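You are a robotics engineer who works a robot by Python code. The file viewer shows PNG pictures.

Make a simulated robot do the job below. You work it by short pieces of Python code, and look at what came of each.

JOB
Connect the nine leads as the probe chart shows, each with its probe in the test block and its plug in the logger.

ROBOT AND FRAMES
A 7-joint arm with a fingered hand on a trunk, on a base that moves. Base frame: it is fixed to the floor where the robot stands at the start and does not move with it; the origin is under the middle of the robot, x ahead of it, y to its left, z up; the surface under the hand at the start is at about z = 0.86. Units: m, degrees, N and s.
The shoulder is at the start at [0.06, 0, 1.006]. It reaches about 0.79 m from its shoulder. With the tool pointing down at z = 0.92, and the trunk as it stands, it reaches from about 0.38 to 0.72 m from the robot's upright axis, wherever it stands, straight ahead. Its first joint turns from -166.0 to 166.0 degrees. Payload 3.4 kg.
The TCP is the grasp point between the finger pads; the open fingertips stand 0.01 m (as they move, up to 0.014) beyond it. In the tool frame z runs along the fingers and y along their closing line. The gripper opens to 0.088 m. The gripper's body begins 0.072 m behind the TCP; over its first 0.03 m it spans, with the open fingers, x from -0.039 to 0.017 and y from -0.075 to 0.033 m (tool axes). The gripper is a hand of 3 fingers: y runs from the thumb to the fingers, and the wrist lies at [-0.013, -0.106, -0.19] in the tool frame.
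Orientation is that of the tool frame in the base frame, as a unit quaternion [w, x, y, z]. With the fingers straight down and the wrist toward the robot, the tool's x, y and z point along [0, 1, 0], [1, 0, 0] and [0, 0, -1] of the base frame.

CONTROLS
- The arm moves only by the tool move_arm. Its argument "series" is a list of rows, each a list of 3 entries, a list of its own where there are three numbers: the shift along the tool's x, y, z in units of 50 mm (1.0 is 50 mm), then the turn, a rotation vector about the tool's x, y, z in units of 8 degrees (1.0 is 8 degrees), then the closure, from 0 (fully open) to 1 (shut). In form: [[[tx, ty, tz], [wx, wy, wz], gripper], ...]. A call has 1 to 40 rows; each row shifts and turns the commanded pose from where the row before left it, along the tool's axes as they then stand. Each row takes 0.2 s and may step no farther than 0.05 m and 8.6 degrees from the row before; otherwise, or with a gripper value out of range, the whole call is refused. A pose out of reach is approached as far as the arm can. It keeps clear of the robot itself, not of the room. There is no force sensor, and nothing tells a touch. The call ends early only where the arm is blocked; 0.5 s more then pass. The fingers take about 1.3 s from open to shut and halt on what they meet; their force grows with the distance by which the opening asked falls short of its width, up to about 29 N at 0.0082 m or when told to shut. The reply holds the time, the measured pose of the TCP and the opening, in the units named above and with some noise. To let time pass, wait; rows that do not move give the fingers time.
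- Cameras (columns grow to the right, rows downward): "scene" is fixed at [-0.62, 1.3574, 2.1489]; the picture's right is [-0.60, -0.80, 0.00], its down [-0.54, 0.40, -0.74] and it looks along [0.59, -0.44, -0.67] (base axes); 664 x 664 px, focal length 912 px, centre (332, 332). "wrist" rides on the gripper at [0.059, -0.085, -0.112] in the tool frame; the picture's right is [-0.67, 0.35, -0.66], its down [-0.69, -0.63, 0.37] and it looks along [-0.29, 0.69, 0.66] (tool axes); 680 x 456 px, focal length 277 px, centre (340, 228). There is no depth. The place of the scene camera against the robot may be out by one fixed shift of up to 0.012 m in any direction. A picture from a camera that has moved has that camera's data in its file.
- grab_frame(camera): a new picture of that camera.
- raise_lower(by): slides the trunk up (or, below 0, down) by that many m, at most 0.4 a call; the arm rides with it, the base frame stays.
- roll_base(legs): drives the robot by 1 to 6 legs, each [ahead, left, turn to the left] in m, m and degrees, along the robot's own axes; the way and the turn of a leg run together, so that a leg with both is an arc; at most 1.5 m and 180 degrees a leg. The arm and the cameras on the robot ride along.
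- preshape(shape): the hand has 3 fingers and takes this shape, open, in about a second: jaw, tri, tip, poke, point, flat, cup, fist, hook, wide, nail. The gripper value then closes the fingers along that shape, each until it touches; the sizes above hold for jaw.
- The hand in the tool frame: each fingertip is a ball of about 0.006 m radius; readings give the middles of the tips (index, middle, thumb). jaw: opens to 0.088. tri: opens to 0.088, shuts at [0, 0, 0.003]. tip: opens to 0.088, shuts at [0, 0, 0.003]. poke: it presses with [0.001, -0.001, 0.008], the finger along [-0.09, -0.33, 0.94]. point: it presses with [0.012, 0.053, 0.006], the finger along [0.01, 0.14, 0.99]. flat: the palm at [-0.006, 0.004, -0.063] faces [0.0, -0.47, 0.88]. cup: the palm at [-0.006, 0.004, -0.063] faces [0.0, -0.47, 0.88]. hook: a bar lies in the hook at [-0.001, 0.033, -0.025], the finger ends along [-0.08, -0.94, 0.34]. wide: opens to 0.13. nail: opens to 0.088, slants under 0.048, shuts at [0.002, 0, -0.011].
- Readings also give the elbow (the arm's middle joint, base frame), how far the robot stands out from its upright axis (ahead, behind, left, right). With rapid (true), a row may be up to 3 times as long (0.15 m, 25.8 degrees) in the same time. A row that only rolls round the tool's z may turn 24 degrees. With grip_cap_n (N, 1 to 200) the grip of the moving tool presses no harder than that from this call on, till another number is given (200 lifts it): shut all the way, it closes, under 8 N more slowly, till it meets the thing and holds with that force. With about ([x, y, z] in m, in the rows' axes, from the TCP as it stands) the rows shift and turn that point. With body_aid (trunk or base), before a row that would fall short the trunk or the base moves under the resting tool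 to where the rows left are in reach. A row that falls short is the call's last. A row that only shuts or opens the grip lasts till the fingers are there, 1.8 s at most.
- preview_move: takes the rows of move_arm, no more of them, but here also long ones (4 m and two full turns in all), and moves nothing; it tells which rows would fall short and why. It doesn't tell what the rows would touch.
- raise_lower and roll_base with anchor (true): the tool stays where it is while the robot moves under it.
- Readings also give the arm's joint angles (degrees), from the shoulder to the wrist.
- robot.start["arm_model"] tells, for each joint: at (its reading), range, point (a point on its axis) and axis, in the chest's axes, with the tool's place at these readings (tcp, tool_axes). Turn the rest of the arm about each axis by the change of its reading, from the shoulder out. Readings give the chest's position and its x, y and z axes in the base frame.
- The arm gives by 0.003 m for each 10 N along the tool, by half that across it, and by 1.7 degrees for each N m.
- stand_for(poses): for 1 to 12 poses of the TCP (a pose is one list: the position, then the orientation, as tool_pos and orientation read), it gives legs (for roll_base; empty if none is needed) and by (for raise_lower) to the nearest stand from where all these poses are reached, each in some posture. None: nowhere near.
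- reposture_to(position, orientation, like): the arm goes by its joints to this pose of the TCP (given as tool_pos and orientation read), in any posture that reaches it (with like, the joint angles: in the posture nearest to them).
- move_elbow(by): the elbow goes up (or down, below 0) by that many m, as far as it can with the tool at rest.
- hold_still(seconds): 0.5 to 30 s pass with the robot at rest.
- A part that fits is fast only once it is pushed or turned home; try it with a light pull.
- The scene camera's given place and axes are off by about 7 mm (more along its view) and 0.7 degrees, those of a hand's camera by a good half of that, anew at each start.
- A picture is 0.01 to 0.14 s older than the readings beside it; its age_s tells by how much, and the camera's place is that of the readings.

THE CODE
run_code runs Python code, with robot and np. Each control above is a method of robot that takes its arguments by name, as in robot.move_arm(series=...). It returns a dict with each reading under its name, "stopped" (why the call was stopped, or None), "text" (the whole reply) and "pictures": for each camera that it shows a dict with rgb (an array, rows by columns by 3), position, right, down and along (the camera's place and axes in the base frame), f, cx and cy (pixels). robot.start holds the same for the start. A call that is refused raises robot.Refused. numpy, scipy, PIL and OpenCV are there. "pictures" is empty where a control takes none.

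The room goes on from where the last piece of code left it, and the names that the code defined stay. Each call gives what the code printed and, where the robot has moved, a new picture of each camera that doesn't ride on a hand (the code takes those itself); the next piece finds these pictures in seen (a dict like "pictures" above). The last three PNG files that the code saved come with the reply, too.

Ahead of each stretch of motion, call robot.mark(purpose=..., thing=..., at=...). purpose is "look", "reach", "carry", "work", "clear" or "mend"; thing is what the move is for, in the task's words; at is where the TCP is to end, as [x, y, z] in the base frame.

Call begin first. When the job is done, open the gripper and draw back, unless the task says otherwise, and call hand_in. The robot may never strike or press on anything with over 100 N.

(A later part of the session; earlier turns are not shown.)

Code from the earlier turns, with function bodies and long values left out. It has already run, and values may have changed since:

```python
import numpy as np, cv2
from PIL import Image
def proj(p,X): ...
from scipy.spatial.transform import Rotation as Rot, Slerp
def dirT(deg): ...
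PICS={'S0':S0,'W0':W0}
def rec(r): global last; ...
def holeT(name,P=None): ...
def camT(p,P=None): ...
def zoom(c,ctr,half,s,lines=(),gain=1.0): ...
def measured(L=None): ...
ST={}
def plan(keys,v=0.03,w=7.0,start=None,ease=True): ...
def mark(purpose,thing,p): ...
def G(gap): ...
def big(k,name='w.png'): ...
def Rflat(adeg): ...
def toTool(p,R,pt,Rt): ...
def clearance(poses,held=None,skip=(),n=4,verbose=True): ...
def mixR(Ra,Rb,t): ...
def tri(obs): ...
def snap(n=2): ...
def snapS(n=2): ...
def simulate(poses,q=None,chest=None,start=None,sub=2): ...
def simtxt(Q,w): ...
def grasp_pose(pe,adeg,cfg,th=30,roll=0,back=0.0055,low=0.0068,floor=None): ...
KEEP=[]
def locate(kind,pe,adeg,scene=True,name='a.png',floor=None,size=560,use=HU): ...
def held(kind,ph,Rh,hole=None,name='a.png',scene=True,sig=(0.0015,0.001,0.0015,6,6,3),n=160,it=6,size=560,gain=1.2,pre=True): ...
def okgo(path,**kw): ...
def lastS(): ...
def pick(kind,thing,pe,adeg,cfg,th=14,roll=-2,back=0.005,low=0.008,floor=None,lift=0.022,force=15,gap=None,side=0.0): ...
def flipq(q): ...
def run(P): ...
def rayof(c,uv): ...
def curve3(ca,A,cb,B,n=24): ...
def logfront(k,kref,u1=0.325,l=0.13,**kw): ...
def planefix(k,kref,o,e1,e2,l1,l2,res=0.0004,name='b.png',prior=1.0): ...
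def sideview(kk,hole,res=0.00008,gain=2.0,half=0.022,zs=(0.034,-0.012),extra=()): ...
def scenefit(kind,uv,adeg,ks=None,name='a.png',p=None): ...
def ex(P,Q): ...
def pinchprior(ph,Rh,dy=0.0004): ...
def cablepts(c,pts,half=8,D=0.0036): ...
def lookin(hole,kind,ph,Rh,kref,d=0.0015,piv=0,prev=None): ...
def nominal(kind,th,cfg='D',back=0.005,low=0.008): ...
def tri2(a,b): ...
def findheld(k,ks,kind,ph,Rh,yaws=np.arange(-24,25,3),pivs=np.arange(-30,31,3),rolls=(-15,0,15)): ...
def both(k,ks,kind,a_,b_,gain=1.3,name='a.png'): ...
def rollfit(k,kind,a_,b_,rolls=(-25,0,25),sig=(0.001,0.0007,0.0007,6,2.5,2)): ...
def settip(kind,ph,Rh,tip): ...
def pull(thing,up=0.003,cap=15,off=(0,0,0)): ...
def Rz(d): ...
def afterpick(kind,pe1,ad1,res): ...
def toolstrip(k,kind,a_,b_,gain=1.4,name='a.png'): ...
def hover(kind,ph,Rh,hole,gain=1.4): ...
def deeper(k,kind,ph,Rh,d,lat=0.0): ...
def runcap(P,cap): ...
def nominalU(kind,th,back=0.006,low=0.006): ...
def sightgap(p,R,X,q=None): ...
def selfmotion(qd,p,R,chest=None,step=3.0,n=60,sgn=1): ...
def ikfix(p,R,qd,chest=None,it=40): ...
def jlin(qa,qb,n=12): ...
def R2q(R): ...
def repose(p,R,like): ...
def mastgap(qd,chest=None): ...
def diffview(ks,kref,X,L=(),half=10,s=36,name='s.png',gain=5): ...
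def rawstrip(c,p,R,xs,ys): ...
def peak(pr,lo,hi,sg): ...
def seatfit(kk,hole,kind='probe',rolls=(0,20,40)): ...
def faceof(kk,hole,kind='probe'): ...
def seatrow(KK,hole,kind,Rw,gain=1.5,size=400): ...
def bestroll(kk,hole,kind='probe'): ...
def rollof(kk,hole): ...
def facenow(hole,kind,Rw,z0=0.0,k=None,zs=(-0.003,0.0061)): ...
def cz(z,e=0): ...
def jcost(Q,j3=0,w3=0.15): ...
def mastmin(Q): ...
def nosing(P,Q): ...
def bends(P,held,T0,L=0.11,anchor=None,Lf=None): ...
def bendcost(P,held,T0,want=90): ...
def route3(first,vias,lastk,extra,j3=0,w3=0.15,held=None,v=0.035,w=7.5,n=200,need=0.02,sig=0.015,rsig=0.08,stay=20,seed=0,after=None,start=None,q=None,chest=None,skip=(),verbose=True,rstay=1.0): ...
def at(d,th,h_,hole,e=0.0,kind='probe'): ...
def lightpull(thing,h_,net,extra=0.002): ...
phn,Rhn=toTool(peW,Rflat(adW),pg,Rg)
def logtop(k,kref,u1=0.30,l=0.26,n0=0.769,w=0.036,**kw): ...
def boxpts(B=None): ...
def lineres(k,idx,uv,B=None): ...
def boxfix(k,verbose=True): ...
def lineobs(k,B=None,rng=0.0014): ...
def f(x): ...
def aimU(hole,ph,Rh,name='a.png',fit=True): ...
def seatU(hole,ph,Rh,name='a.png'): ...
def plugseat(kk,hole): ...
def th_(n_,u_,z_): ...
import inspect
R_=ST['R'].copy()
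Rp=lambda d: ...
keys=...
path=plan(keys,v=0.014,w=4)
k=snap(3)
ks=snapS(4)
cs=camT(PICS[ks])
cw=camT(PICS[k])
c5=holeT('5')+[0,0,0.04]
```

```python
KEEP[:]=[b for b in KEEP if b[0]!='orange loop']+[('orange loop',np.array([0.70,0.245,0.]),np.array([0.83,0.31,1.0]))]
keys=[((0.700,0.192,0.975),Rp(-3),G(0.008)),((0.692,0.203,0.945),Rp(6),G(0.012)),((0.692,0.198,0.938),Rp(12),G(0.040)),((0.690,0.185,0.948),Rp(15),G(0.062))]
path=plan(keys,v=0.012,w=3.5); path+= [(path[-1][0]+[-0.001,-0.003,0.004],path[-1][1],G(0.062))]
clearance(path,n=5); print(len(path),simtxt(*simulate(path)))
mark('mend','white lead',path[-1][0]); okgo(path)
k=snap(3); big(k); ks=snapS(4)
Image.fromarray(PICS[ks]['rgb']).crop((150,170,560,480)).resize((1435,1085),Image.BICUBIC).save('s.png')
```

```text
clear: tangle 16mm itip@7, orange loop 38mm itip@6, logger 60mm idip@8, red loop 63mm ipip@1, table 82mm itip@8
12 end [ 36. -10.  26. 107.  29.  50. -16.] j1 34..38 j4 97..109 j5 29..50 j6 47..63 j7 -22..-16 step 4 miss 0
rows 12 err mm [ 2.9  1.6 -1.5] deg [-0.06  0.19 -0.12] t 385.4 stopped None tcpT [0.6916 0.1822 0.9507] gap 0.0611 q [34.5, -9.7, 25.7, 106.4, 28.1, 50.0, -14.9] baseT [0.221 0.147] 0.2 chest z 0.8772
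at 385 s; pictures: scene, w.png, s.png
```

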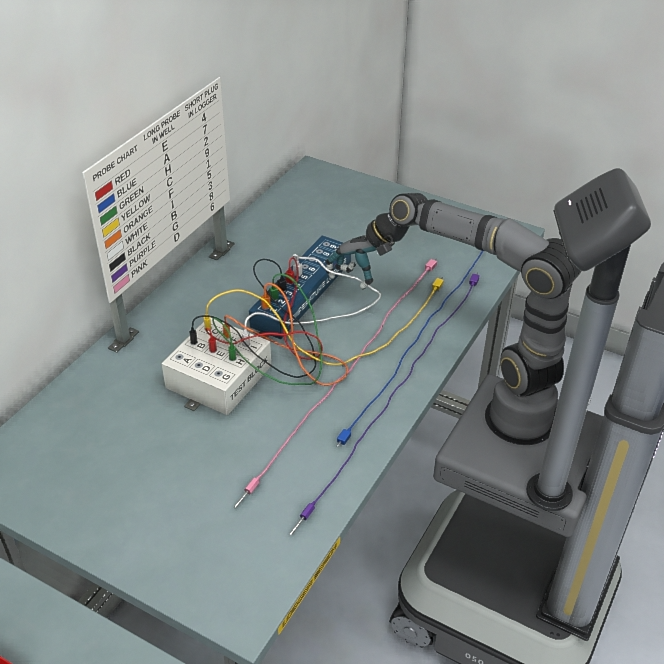

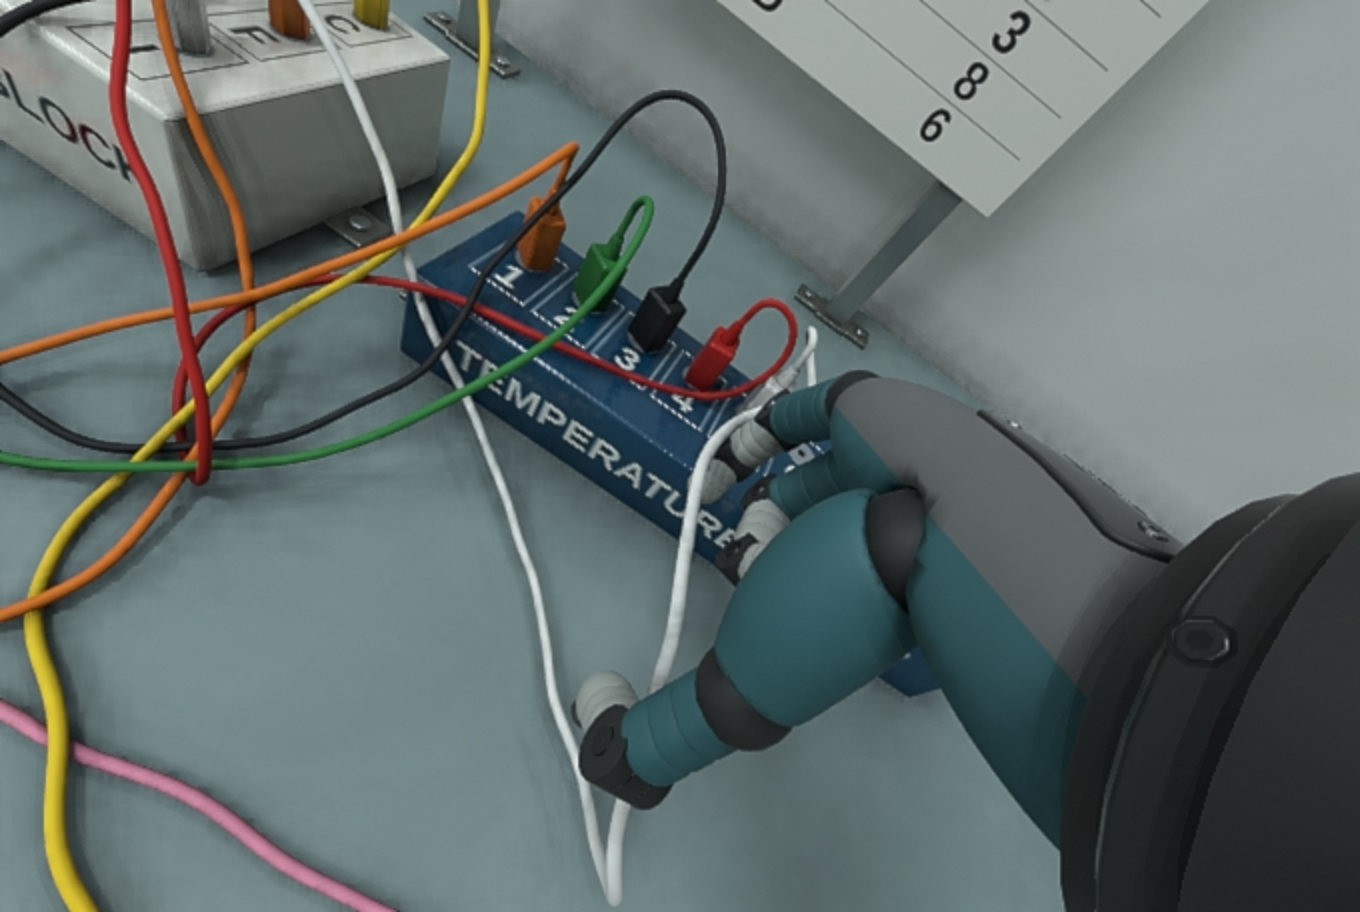

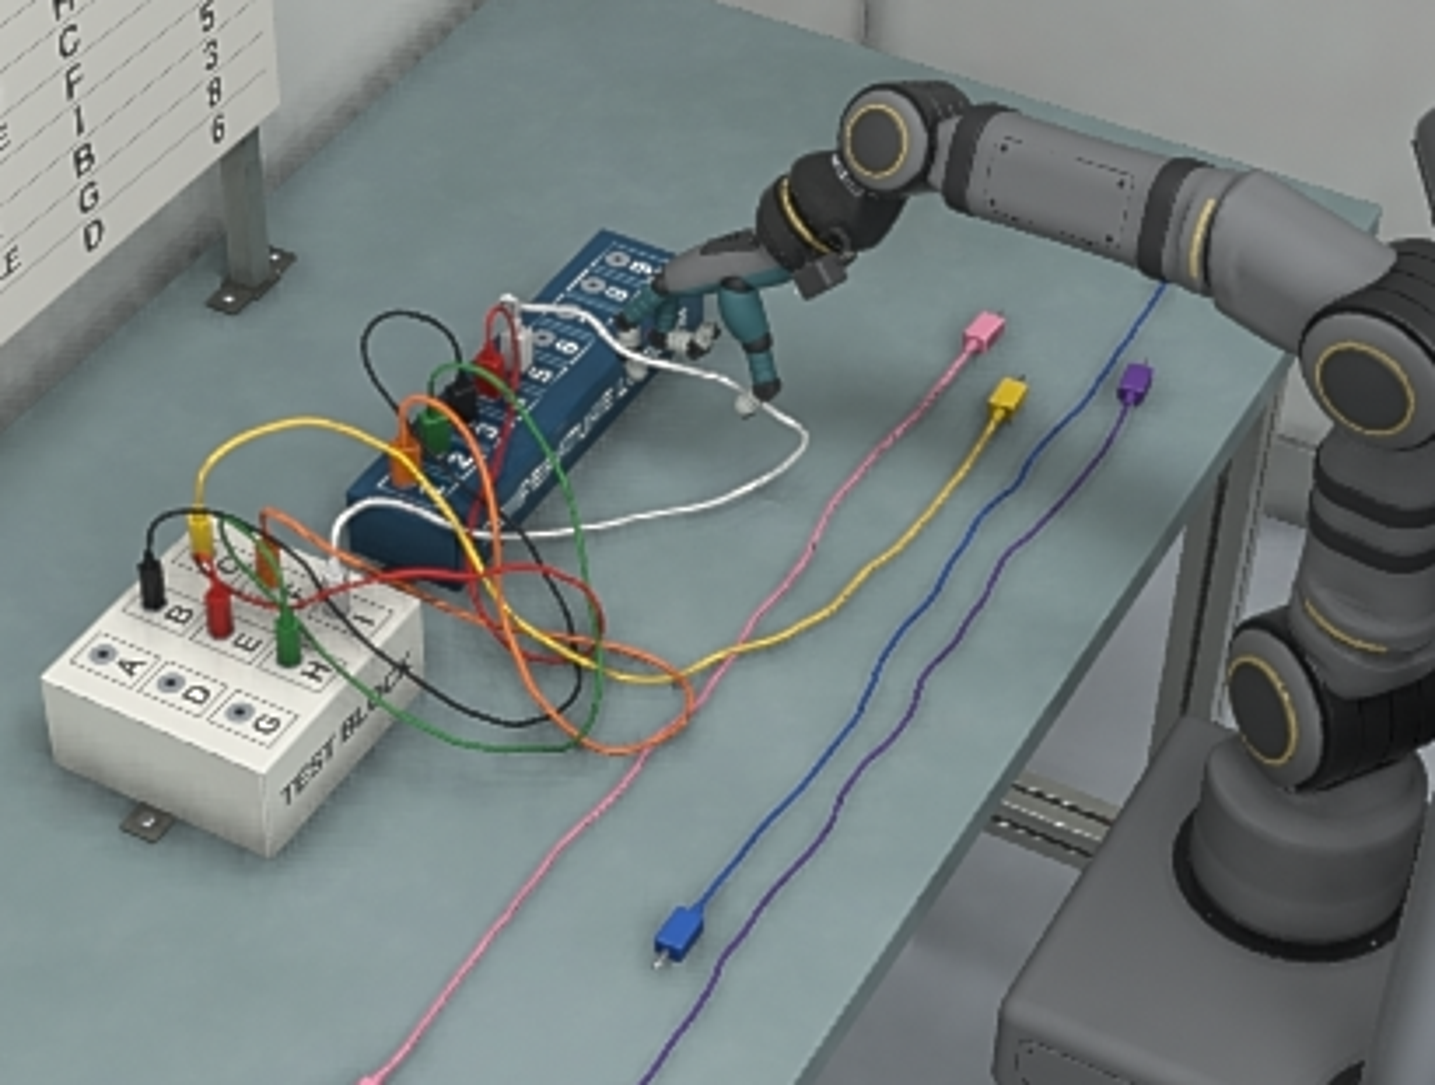

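```python
R1=Rot.from_rotvec([0,6,0],degrees=True).as_matrix()@Rp(20)
print(R1.round(2))
keys=[((0.686,0.186,0.956),Rp(18),0.0),((0.680,0.186,0.975),R1,0.0),((0.672,0.178,0.998),R1,0.0)]
path=plan(keys,v=0.012,w=3.5); path=[(p,R,0.0) for p,R,g in path]
clearance(path,n=5); print(len(path),simtxt(*simulate(path)))
mark('mend','white lead',path[-1][0]); okgo(path)
k=snap(3); big(k); ks=snapS(4)
Image.fromarray(PICS[ks]['rgb']).crop((150,170,560,480)).resize((1435,1085),Image.BICUBIC).save('s.png')
```

```text
[[ 0.01  0.99 -0.12]
 [ 0.98  0.01  0.18]
 [ 0.18 -0.12 -0.98]]
clear: tangle 36mm itip@0, orange loop 52mm ipip@3, logger 72mm idip@0, red loop 74mm ipip@0, in 5 92mm ipip@0
7 end [36. -9. 28. 94. 18. 65. -7.] j1 34..36 j4 94..107 j5 17..27 j6 50..65 j7 -15..-6 step 4 miss 0
rows 7 err mm [ 1.1 -0.   0.6] deg [-0.15 -0.08 -0.09] t 387.2 stopped None tcpT [0.6729 0.1767 0.9991] gap 0.0881 q [35.5, -8.8, 28.0, 94.1, 17.5, 64.7, -6.6] baseT [0.221 0.147] 0.2 chest z 0.8772
at 387 s; pictures: scene, w.png, s.png
```

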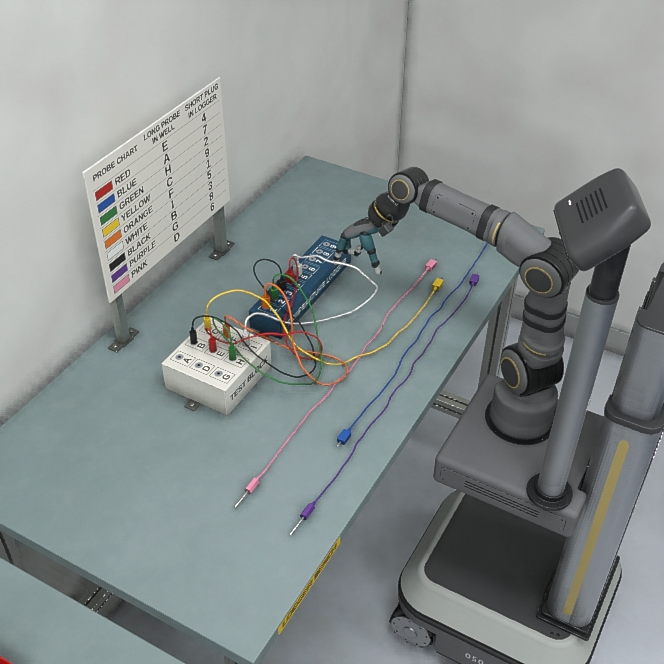

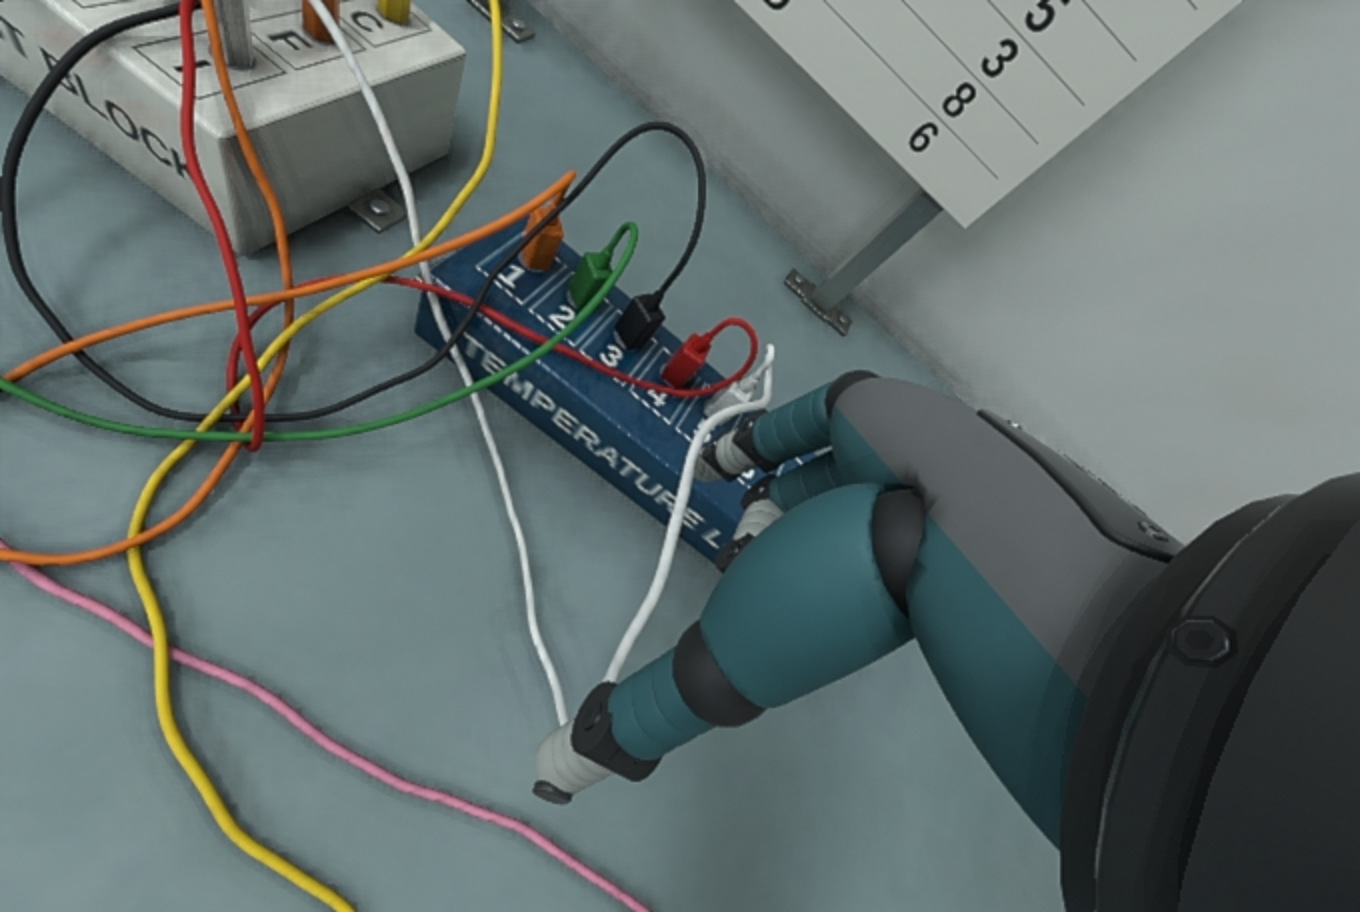

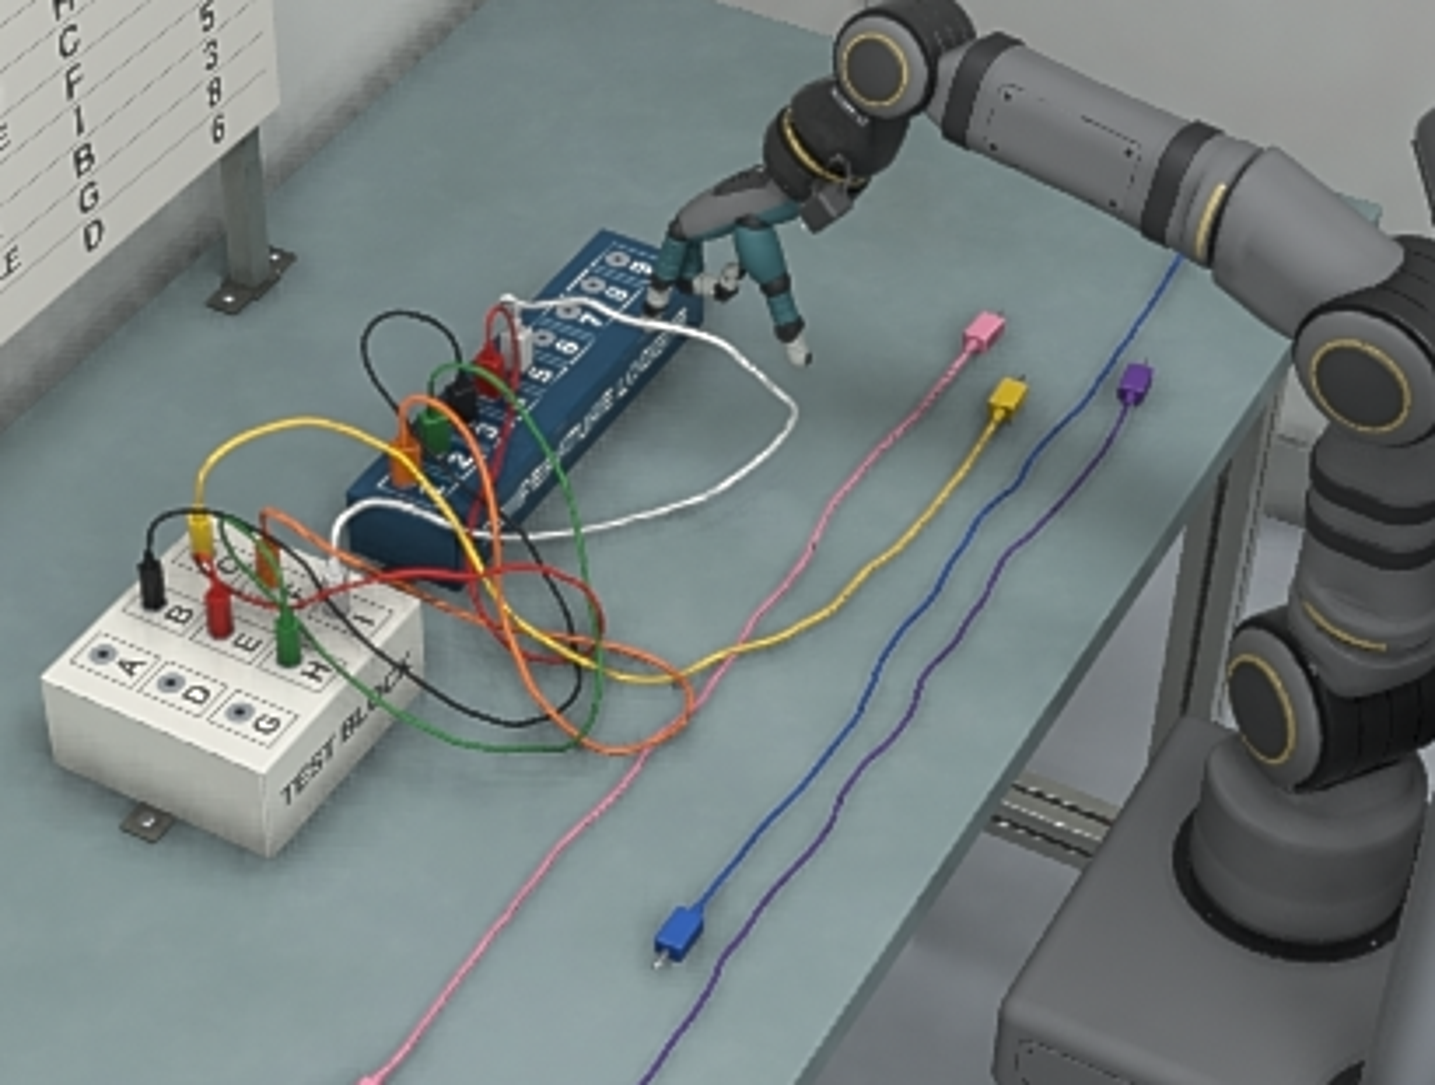

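```python
cs=camT(PICS[ks]); cw=camT(PICS[k]); pt,Rt=measured(); it_=pt+Rt@np.array(last['fingertips'][0]); print(it_.round(4),last['fingertips'])
Image.fromarray(np.hstack([zoom(cs,proj(cs,it_),22,16,[proj(cs,it_)],1.1),zoom(cw,proj(cw,it_),44,8,[proj(cw,it_)],1.3)])).save('a.png')
A=np.array([(520,303),(560,303),(595,301),(625,315),(660,322),(700,335),(745,360),(793,408)])/3.5+[150,170]
B=np.array([(768,400),(735,408),(705,430),(692,465),(680,520),(660,580),(635,630),(612,678)])/2
print(curve3(cs,A,cw,B,14).round(3))
```

```text
[0.7222 0.1796 0.9911] [[0.0008, 0.0496, 0.002], [-0.007, -0.0028, -0.0397], [-0.0005, -0.0497, 0.0001]]
[[0.798 0.163 0.963]
 [0.755 0.18  0.992]
 [0.739 0.187 0.995]
 [0.725 0.189 0.998]
 [0.713 0.187 0.999]
 [0.705 0.185 0.998]
 [0.698 0.181 0.996]
 [0.691 0.179 0.993]
 [0.684 0.176 0.99 ]
 [0.677 0.175 0.987]
 [0.671 0.173 0.985]
 [0.664 0.173 0.982]
 [0.658 0.171 0.978]
 [0.652 0.169 0.973]]
at 387 s; pictures: a.png
```

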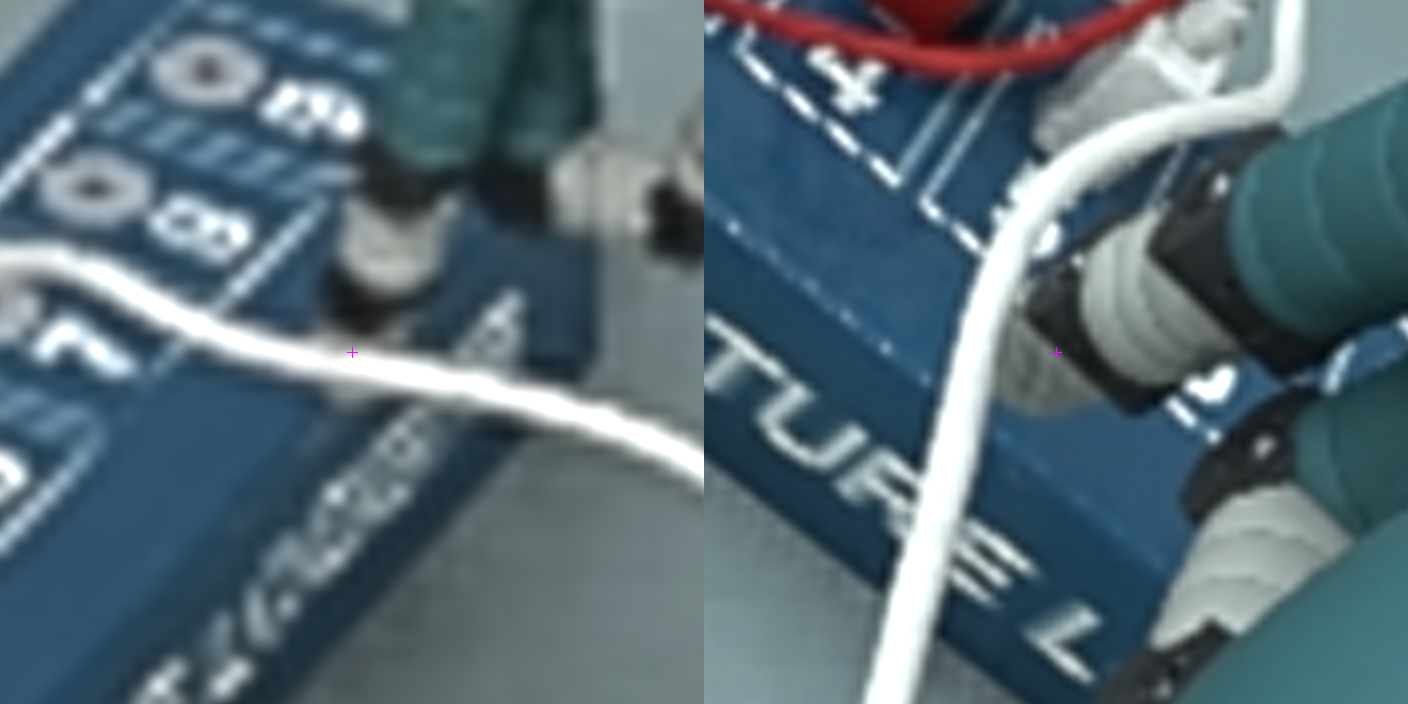

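```python
S_=lambda L:np.array(L)/3.5+[150,170]; W_=lambda L:np.array(L)/2
print('green',curve3(cs,S_([(435,375),(470,367),(515,390),(555,450),(583,540),(597,640),(596,700),(575,740),(530,750)]),cw,W_([(632,228),(620,275),(570,325),(490,380),(400,420),(300,436),(200,435),(100,420),(10,385)]),12).round(3))
print('white low',curve3(cs,S_([(795,412),(765,455),(715,495),(650,518),(590,533),(520,540),(470,532),(420,510)]),cw,W_([(562,720),(535,630),(522,540),(497,460),(468,380),(440,315),(420,265)]),12).round(3))
print('black',curve3(cs,S_([(370,325),(365,360),(390,400),(440,455),(500,515),(545,570),(578,660),(560,712),(515,724)]),cw,W_([(660,125),(600,165),(540,225),(490,290),(440,360),(350,400),(250,418),(150,405)]),10).round(3))
```

```text
green [[0.783 0.248 0.969]
 [0.758 0.252 0.955]
 [0.739 0.26  0.938]
 [0.722 0.27  0.919]
 [0.706 0.285 0.901]
 [0.691 0.302 0.887]
 [0.678 0.32  0.878]
 [0.702 0.355 0.79 ]
 [0.666 0.338 0.873]
 [0.68  0.366 0.811]
 [0.655 0.355 0.87 ]
 [0.662 0.374 0.834]
 [0.648 0.373 0.869]
 [0.649 0.378 0.86 ]
 [0.642 0.381 0.885]
 [0.644 0.392 0.868]]
white low [[0.647 0.159 0.909]
 [0.66  0.168 0.888]
 [0.677 0.179 0.872]
 [0.694 0.191 0.862]
 [0.712 0.206 0.857]
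 [0.727 0.224 0.856]
 [0.739 0.243 0.86 ]
 [0.75  0.262 0.867]
 [0.757 0.28  0.877]
 [0.762 0.296 0.89 ]
 [0.765 0.311 0.903]
 [0.769 0.325 0.916]]
black [[0.858 0.28  0.995]
 [0.842 0.292 0.97 ]
 [0.815 0.295 0.951]
 [0.789 0.295 0.931]
 [0.764 0.293 0.91 ]
 [0.739 0.295 0.892]
 [0.713 0.308 0.883]
 [0.693 0.323 0.875]
 [0.677 0.341 0.867]
 [0.688 0.36  0.826]]
at 387 s; pictures: none, as the robot has not moved
```

```python
pe,ad=scenefit('plug',None,-88,ks=ks,p=np.array([0.6032,-0.0635,0]))
pg,Rg=grasp_pose(pe,ad,'U',th=28,roll=1,back=0.004,low=0.008); print(pg.round(4),Rg.round(2))
R1=ST['R'].copy()
keys=[((0.673,0.200,0.988),R1,0.0),((0.676,0.238,0.968),R1,0.0)]
path=plan(keys,v=0.014,w=3.5)
clearance(path,n=5); print(len(path),simtxt(*simulate(path)))
mark('mend','white lead',path[-1][0]); okgo(path)
k=snap(3); big(k); ks=snapS(4)
Image.fromarray(PICS[ks]['rgb']).crop((150,170,560,480)).resize((1435,1085),Image.BICUBIC).save('s.png')
```

```text
plug [([0.603, -0.0631, 0.8656], np.float64(-88.5), 42), ([0.6029, -0.0631, 0.8656], np.float64(-88.5), 42)]
[ 0.6036 -0.0652  0.8583] [[-0.01  1.    0.03]
 [ 0.88  0.03 -0.47]
 [-0.47  0.02 -0.88]]
clear: orange loop 0mm ipip@6, tangle 31mm itip@6, red loop 89mm ipip@4, logger 90mm idip@6, white arc 106mm ipip@6
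7 end [32. -9. 35. 99. 14. 58.  3.] j1 32..35 j4 95..99 j5 14..18 j6 58..64 j7 -6..3 step 2 miss 0
rows 7 err mm [ 1.   1.1 -0.4] deg [-0.2   0.06 -0.05] t 389.0 stopped None tcpT [0.677  0.2392 0.9677] gap 0.0881 q [31.6, -8.7, 35.0, 99.0, 13.0, 57.4, 4.0] baseT [0.221 0.147] 0.2 chest z 0.8772
at 389 s; pictures: scene, a.png, w.png, s.png
```

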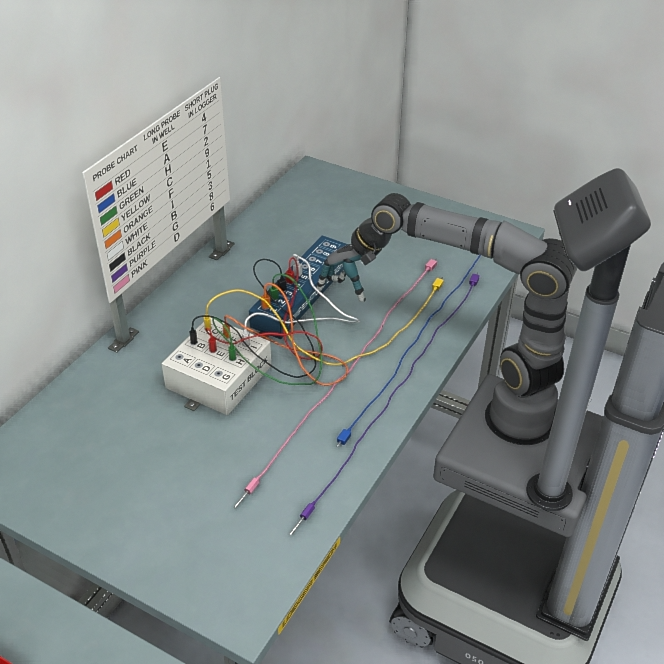

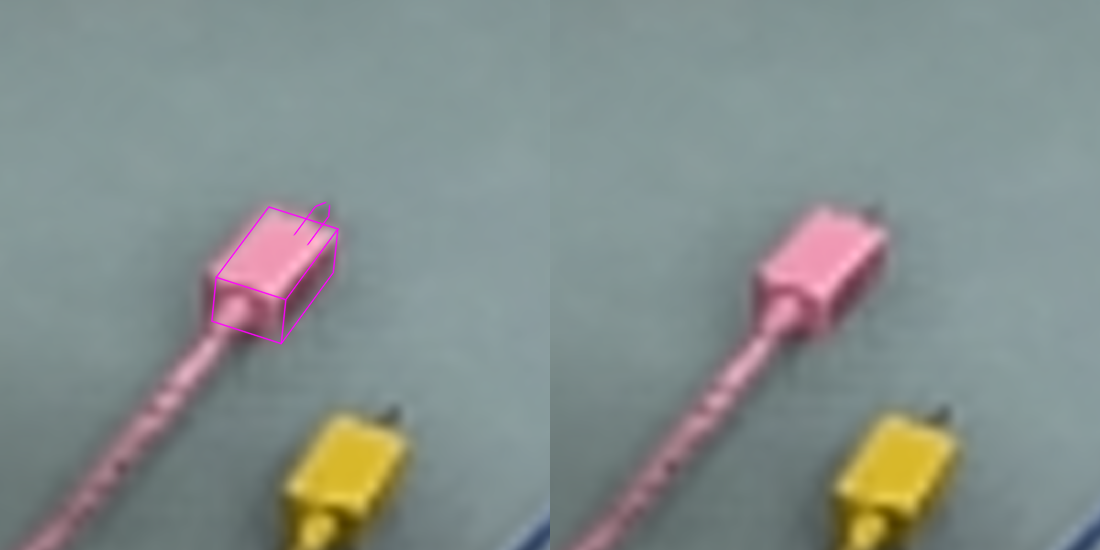

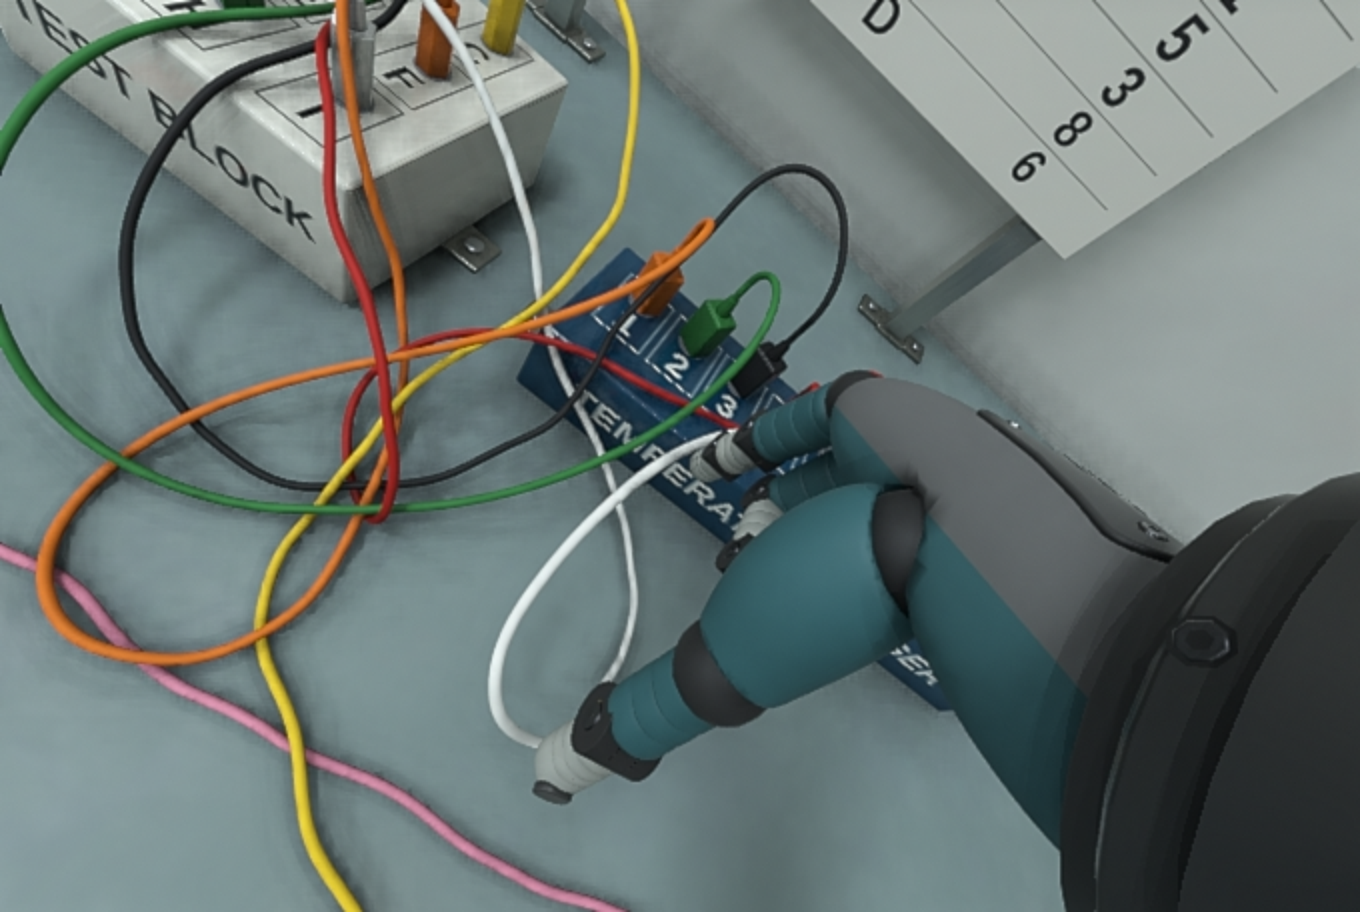

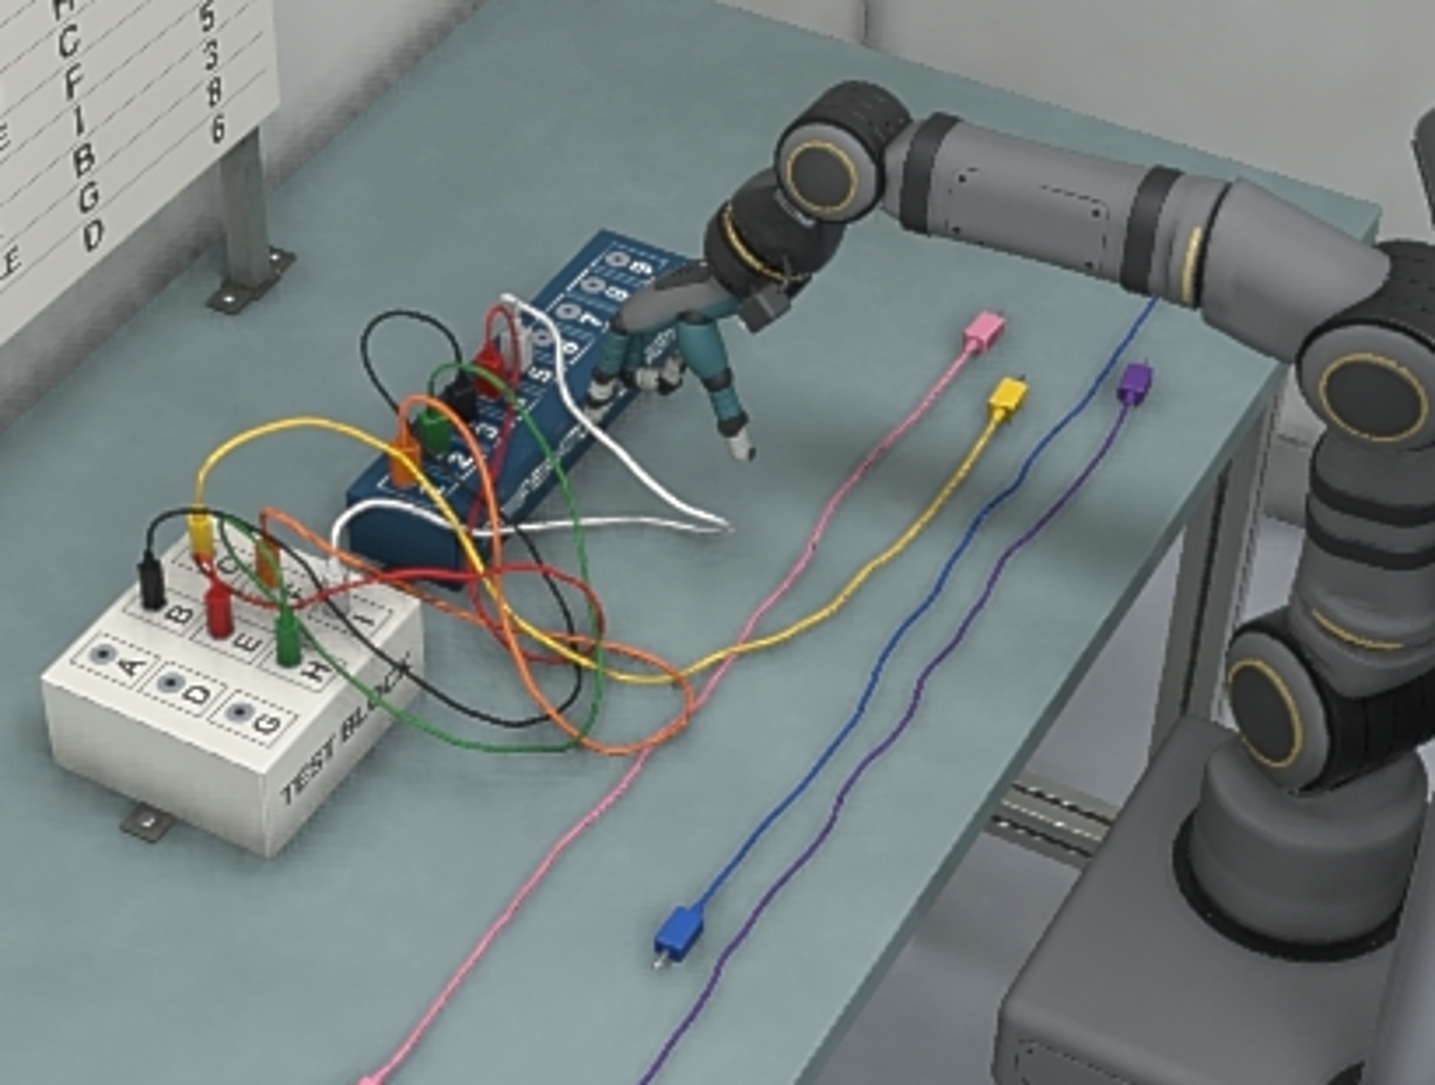

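```python
R1=ST['R'].copy()
keys=[((0.668,0.222,0.992),R1,0.0),((0.640,0.13,1.005),mixR(R1,Rg,0.4),0.15),(pg+[0.003,0.045,0.085],mixR(R1,Rg,0.9),0.55),(pg+[0,0,0.032],Rg,G(0.026))]
path=plan(keys,v=0.035,w=6)
clearance(path,n=5); print(len(path),simtxt(*simulate(path)))
mark('reach','pink plug',pg); okgo(path)
k,pe1,ad1=locate('plug',pe,ad); big(k); ks=lastS()
Image.fromarray(PICS[ks]['rgb']).crop((150,170,560,480)).resize((1435,1085),Image.BICUBIC).save('s.png')
```

```text
clear: orange loop 2mm ipip@0, table 32mm itip@11, tangle 35mm itip@0, red loop 91mm ipip@0, logger 94mm idip@0
12 end [ 36. -19.   2. 129.   8.  24. -51.] j1 32..38 j4 97..129 j5 7..16 j6 24..64 j7 -51..2 step 7 miss 0
rows 12 err mm [ 1.4 -0.3 -2.3] deg [-0.06  0.14 -0.07] t 391.9 stopped None tcpT [ 0.6045 -0.066   0.8885] gap 0.0279 q [36.2, -18.5, 2.3, 128.7, 7.7, 24.1, -50.0] baseT [0.221 0.147] 0.2 chest z 0.8768
W171 rings 0 pic-cmd [ 1.5  0.4 -2.1] end [ 0.6045 -0.0616  0.8656] -93.2 moved [1.6 1.6] -4.6 score 92
at 392 s; pictures: scene, a.png, w.png, s.png
```

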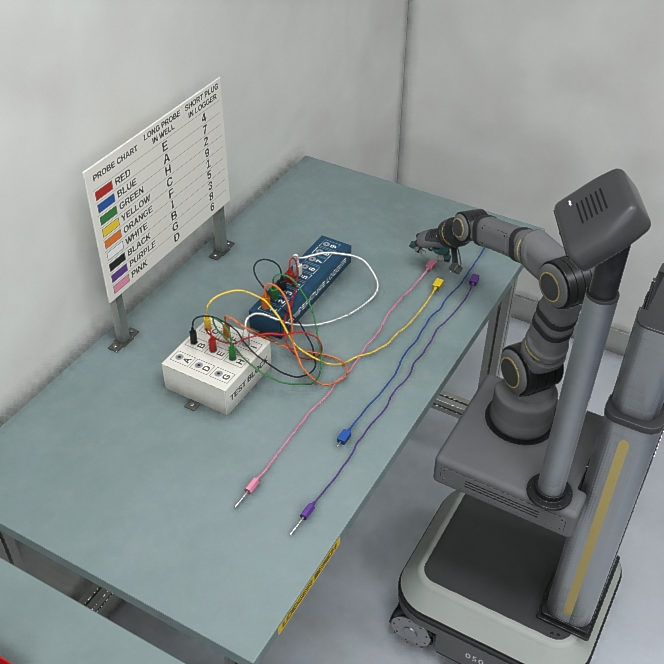

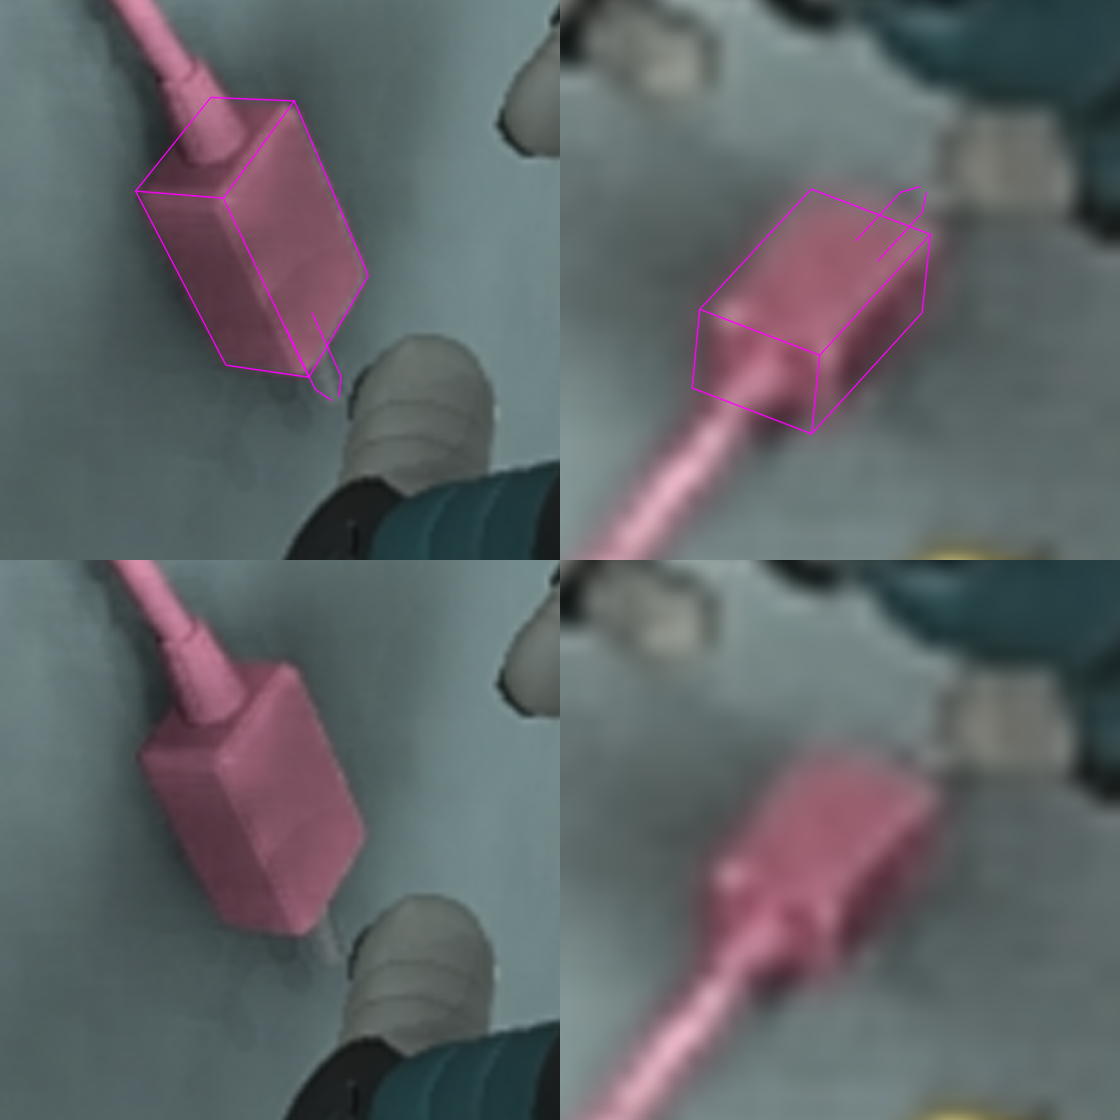

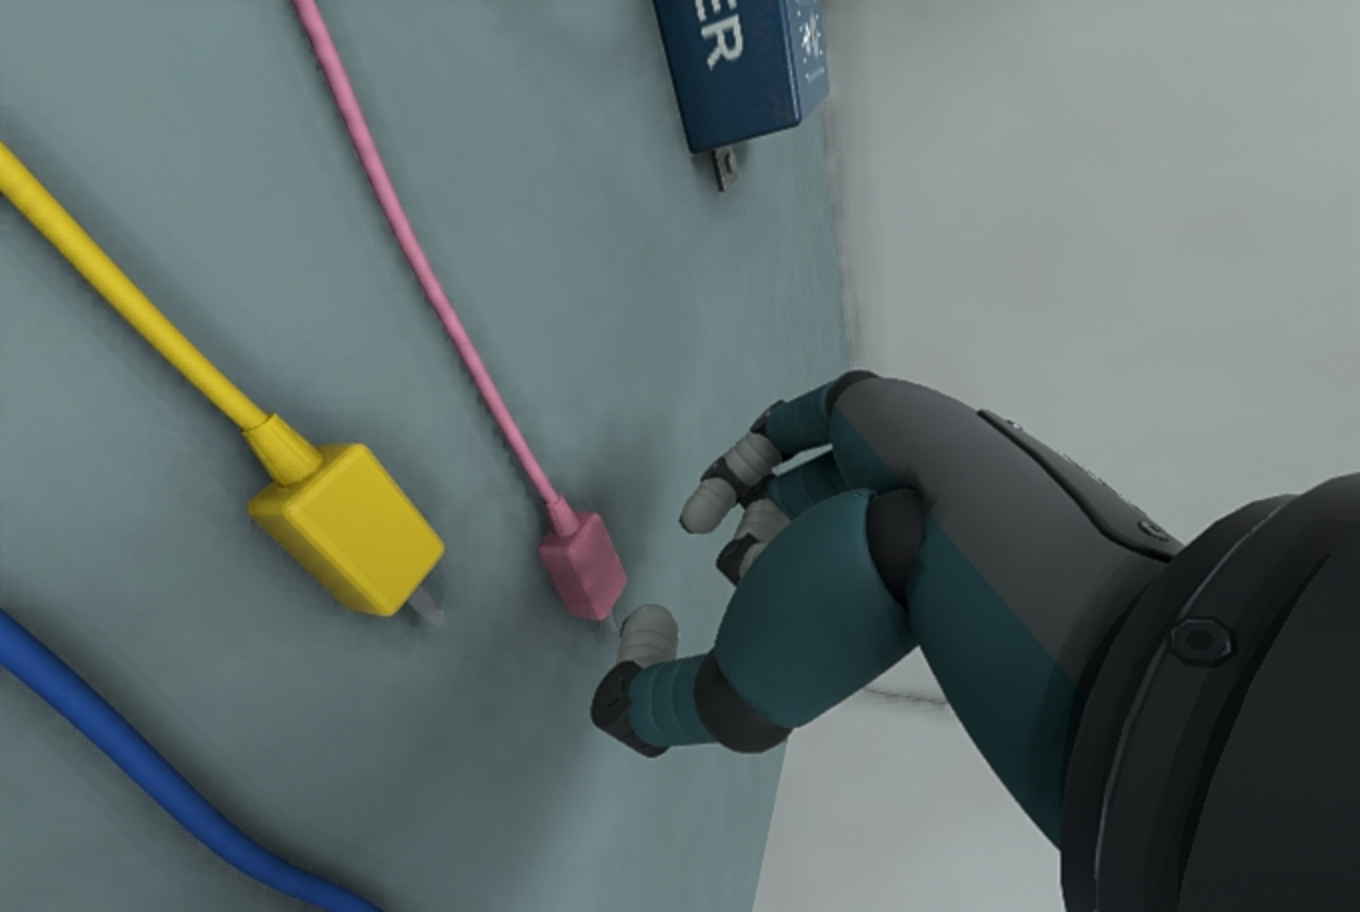

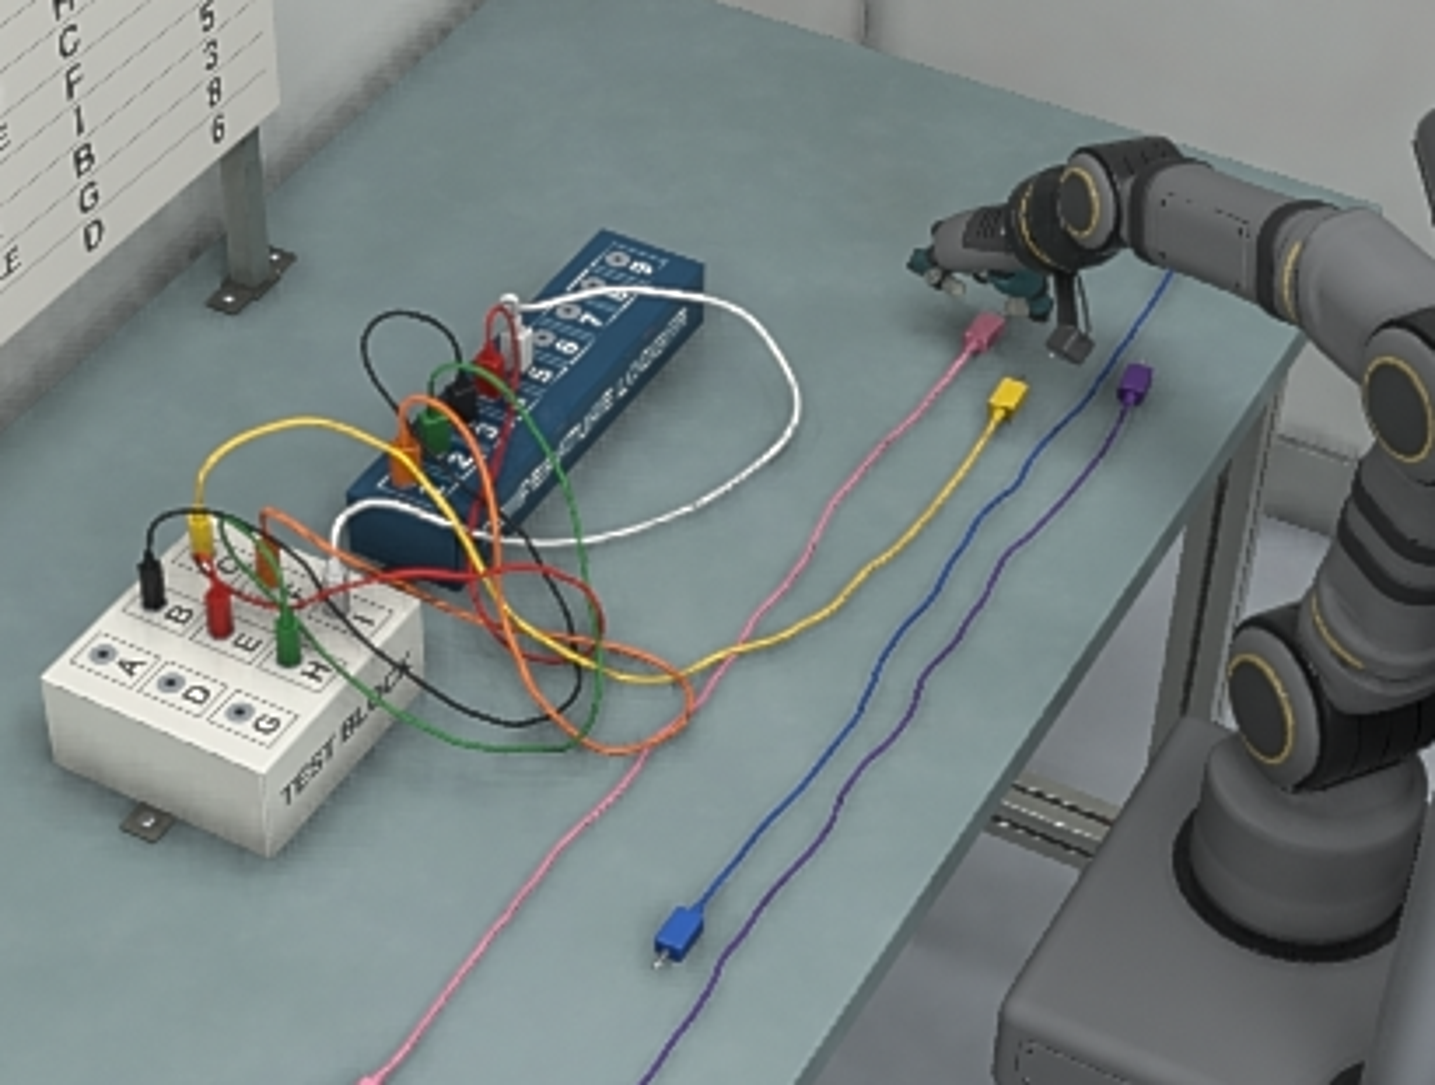

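```python
ad1=-92.5
res=pick('plug','pink plug',pe1,ad1,'U',th=28,roll=1,back=0.004,low=0.008,force=20,gap=0.023,side=0.0005)
if res:
    k,ks,ph,Rh=held('plug',*toTool(pe1,Rflat(ad1),*res)); big(k)
    print('theta',np.degrees(np.arcsin(Rh[2,0])).round(1),'nominal',(phn*1e3).round(1),Rhn[:,0].round(3))
```

```text
rows 5 err mm [-1.1  1.5  1.4] deg [-0.12 -0.01  0.26] t 394.6 stopped None tcpT [ 0.6033 -0.0627  0.8605] gap 0.0147 q [40.9, -17.0, 8.6, 132.8, 2.8, 18.0, -40.9] baseT [0.221 0.147] 0.2 chest z 0.8768
shut: [[0.0027, 0.0127, -0.0107], [-0.0074, -0.0027, -0.045], [0.0017, -0.0148, -0.0126]]
rows 4 err mm [-1.2  0.8  1.4] deg [-0.13  0.03  0.21] t 396.0 stopped None tcpT [ 0.6033 -0.0635  0.8824] gap 0.0111 q [43.4, -19.0, 10.4, 130.1, 5.4, 22.6, -43.2] baseT [0.221 0.147] 0.2 chest z 0.8772
lifted: [[0.0036, 0.0106, -0.0097], [-0.007, -0.0022, -0.0489], [0.0017, -0.0148, -0.0126]]
  in hand [-0.9 -0.8 -8. ] [-0.933  0.06   0.355] tip [-27.    0.8   1.9] score 50
  in hand [-0.9 -0.5 -7.6] [-0.925  0.065  0.373] tip [-26.7   1.3   2.9] score 53
W172 S140 rings 0 pic-cmd [-0.4  0.6  0.5] axis [ 0.023 -0.994  0.109] 
theta 21.9 nominal [-1.6 -0.5 -7.4] [-0.883  0.     0.469]
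at 396 s; pictures: scene, a.png, w.png
```

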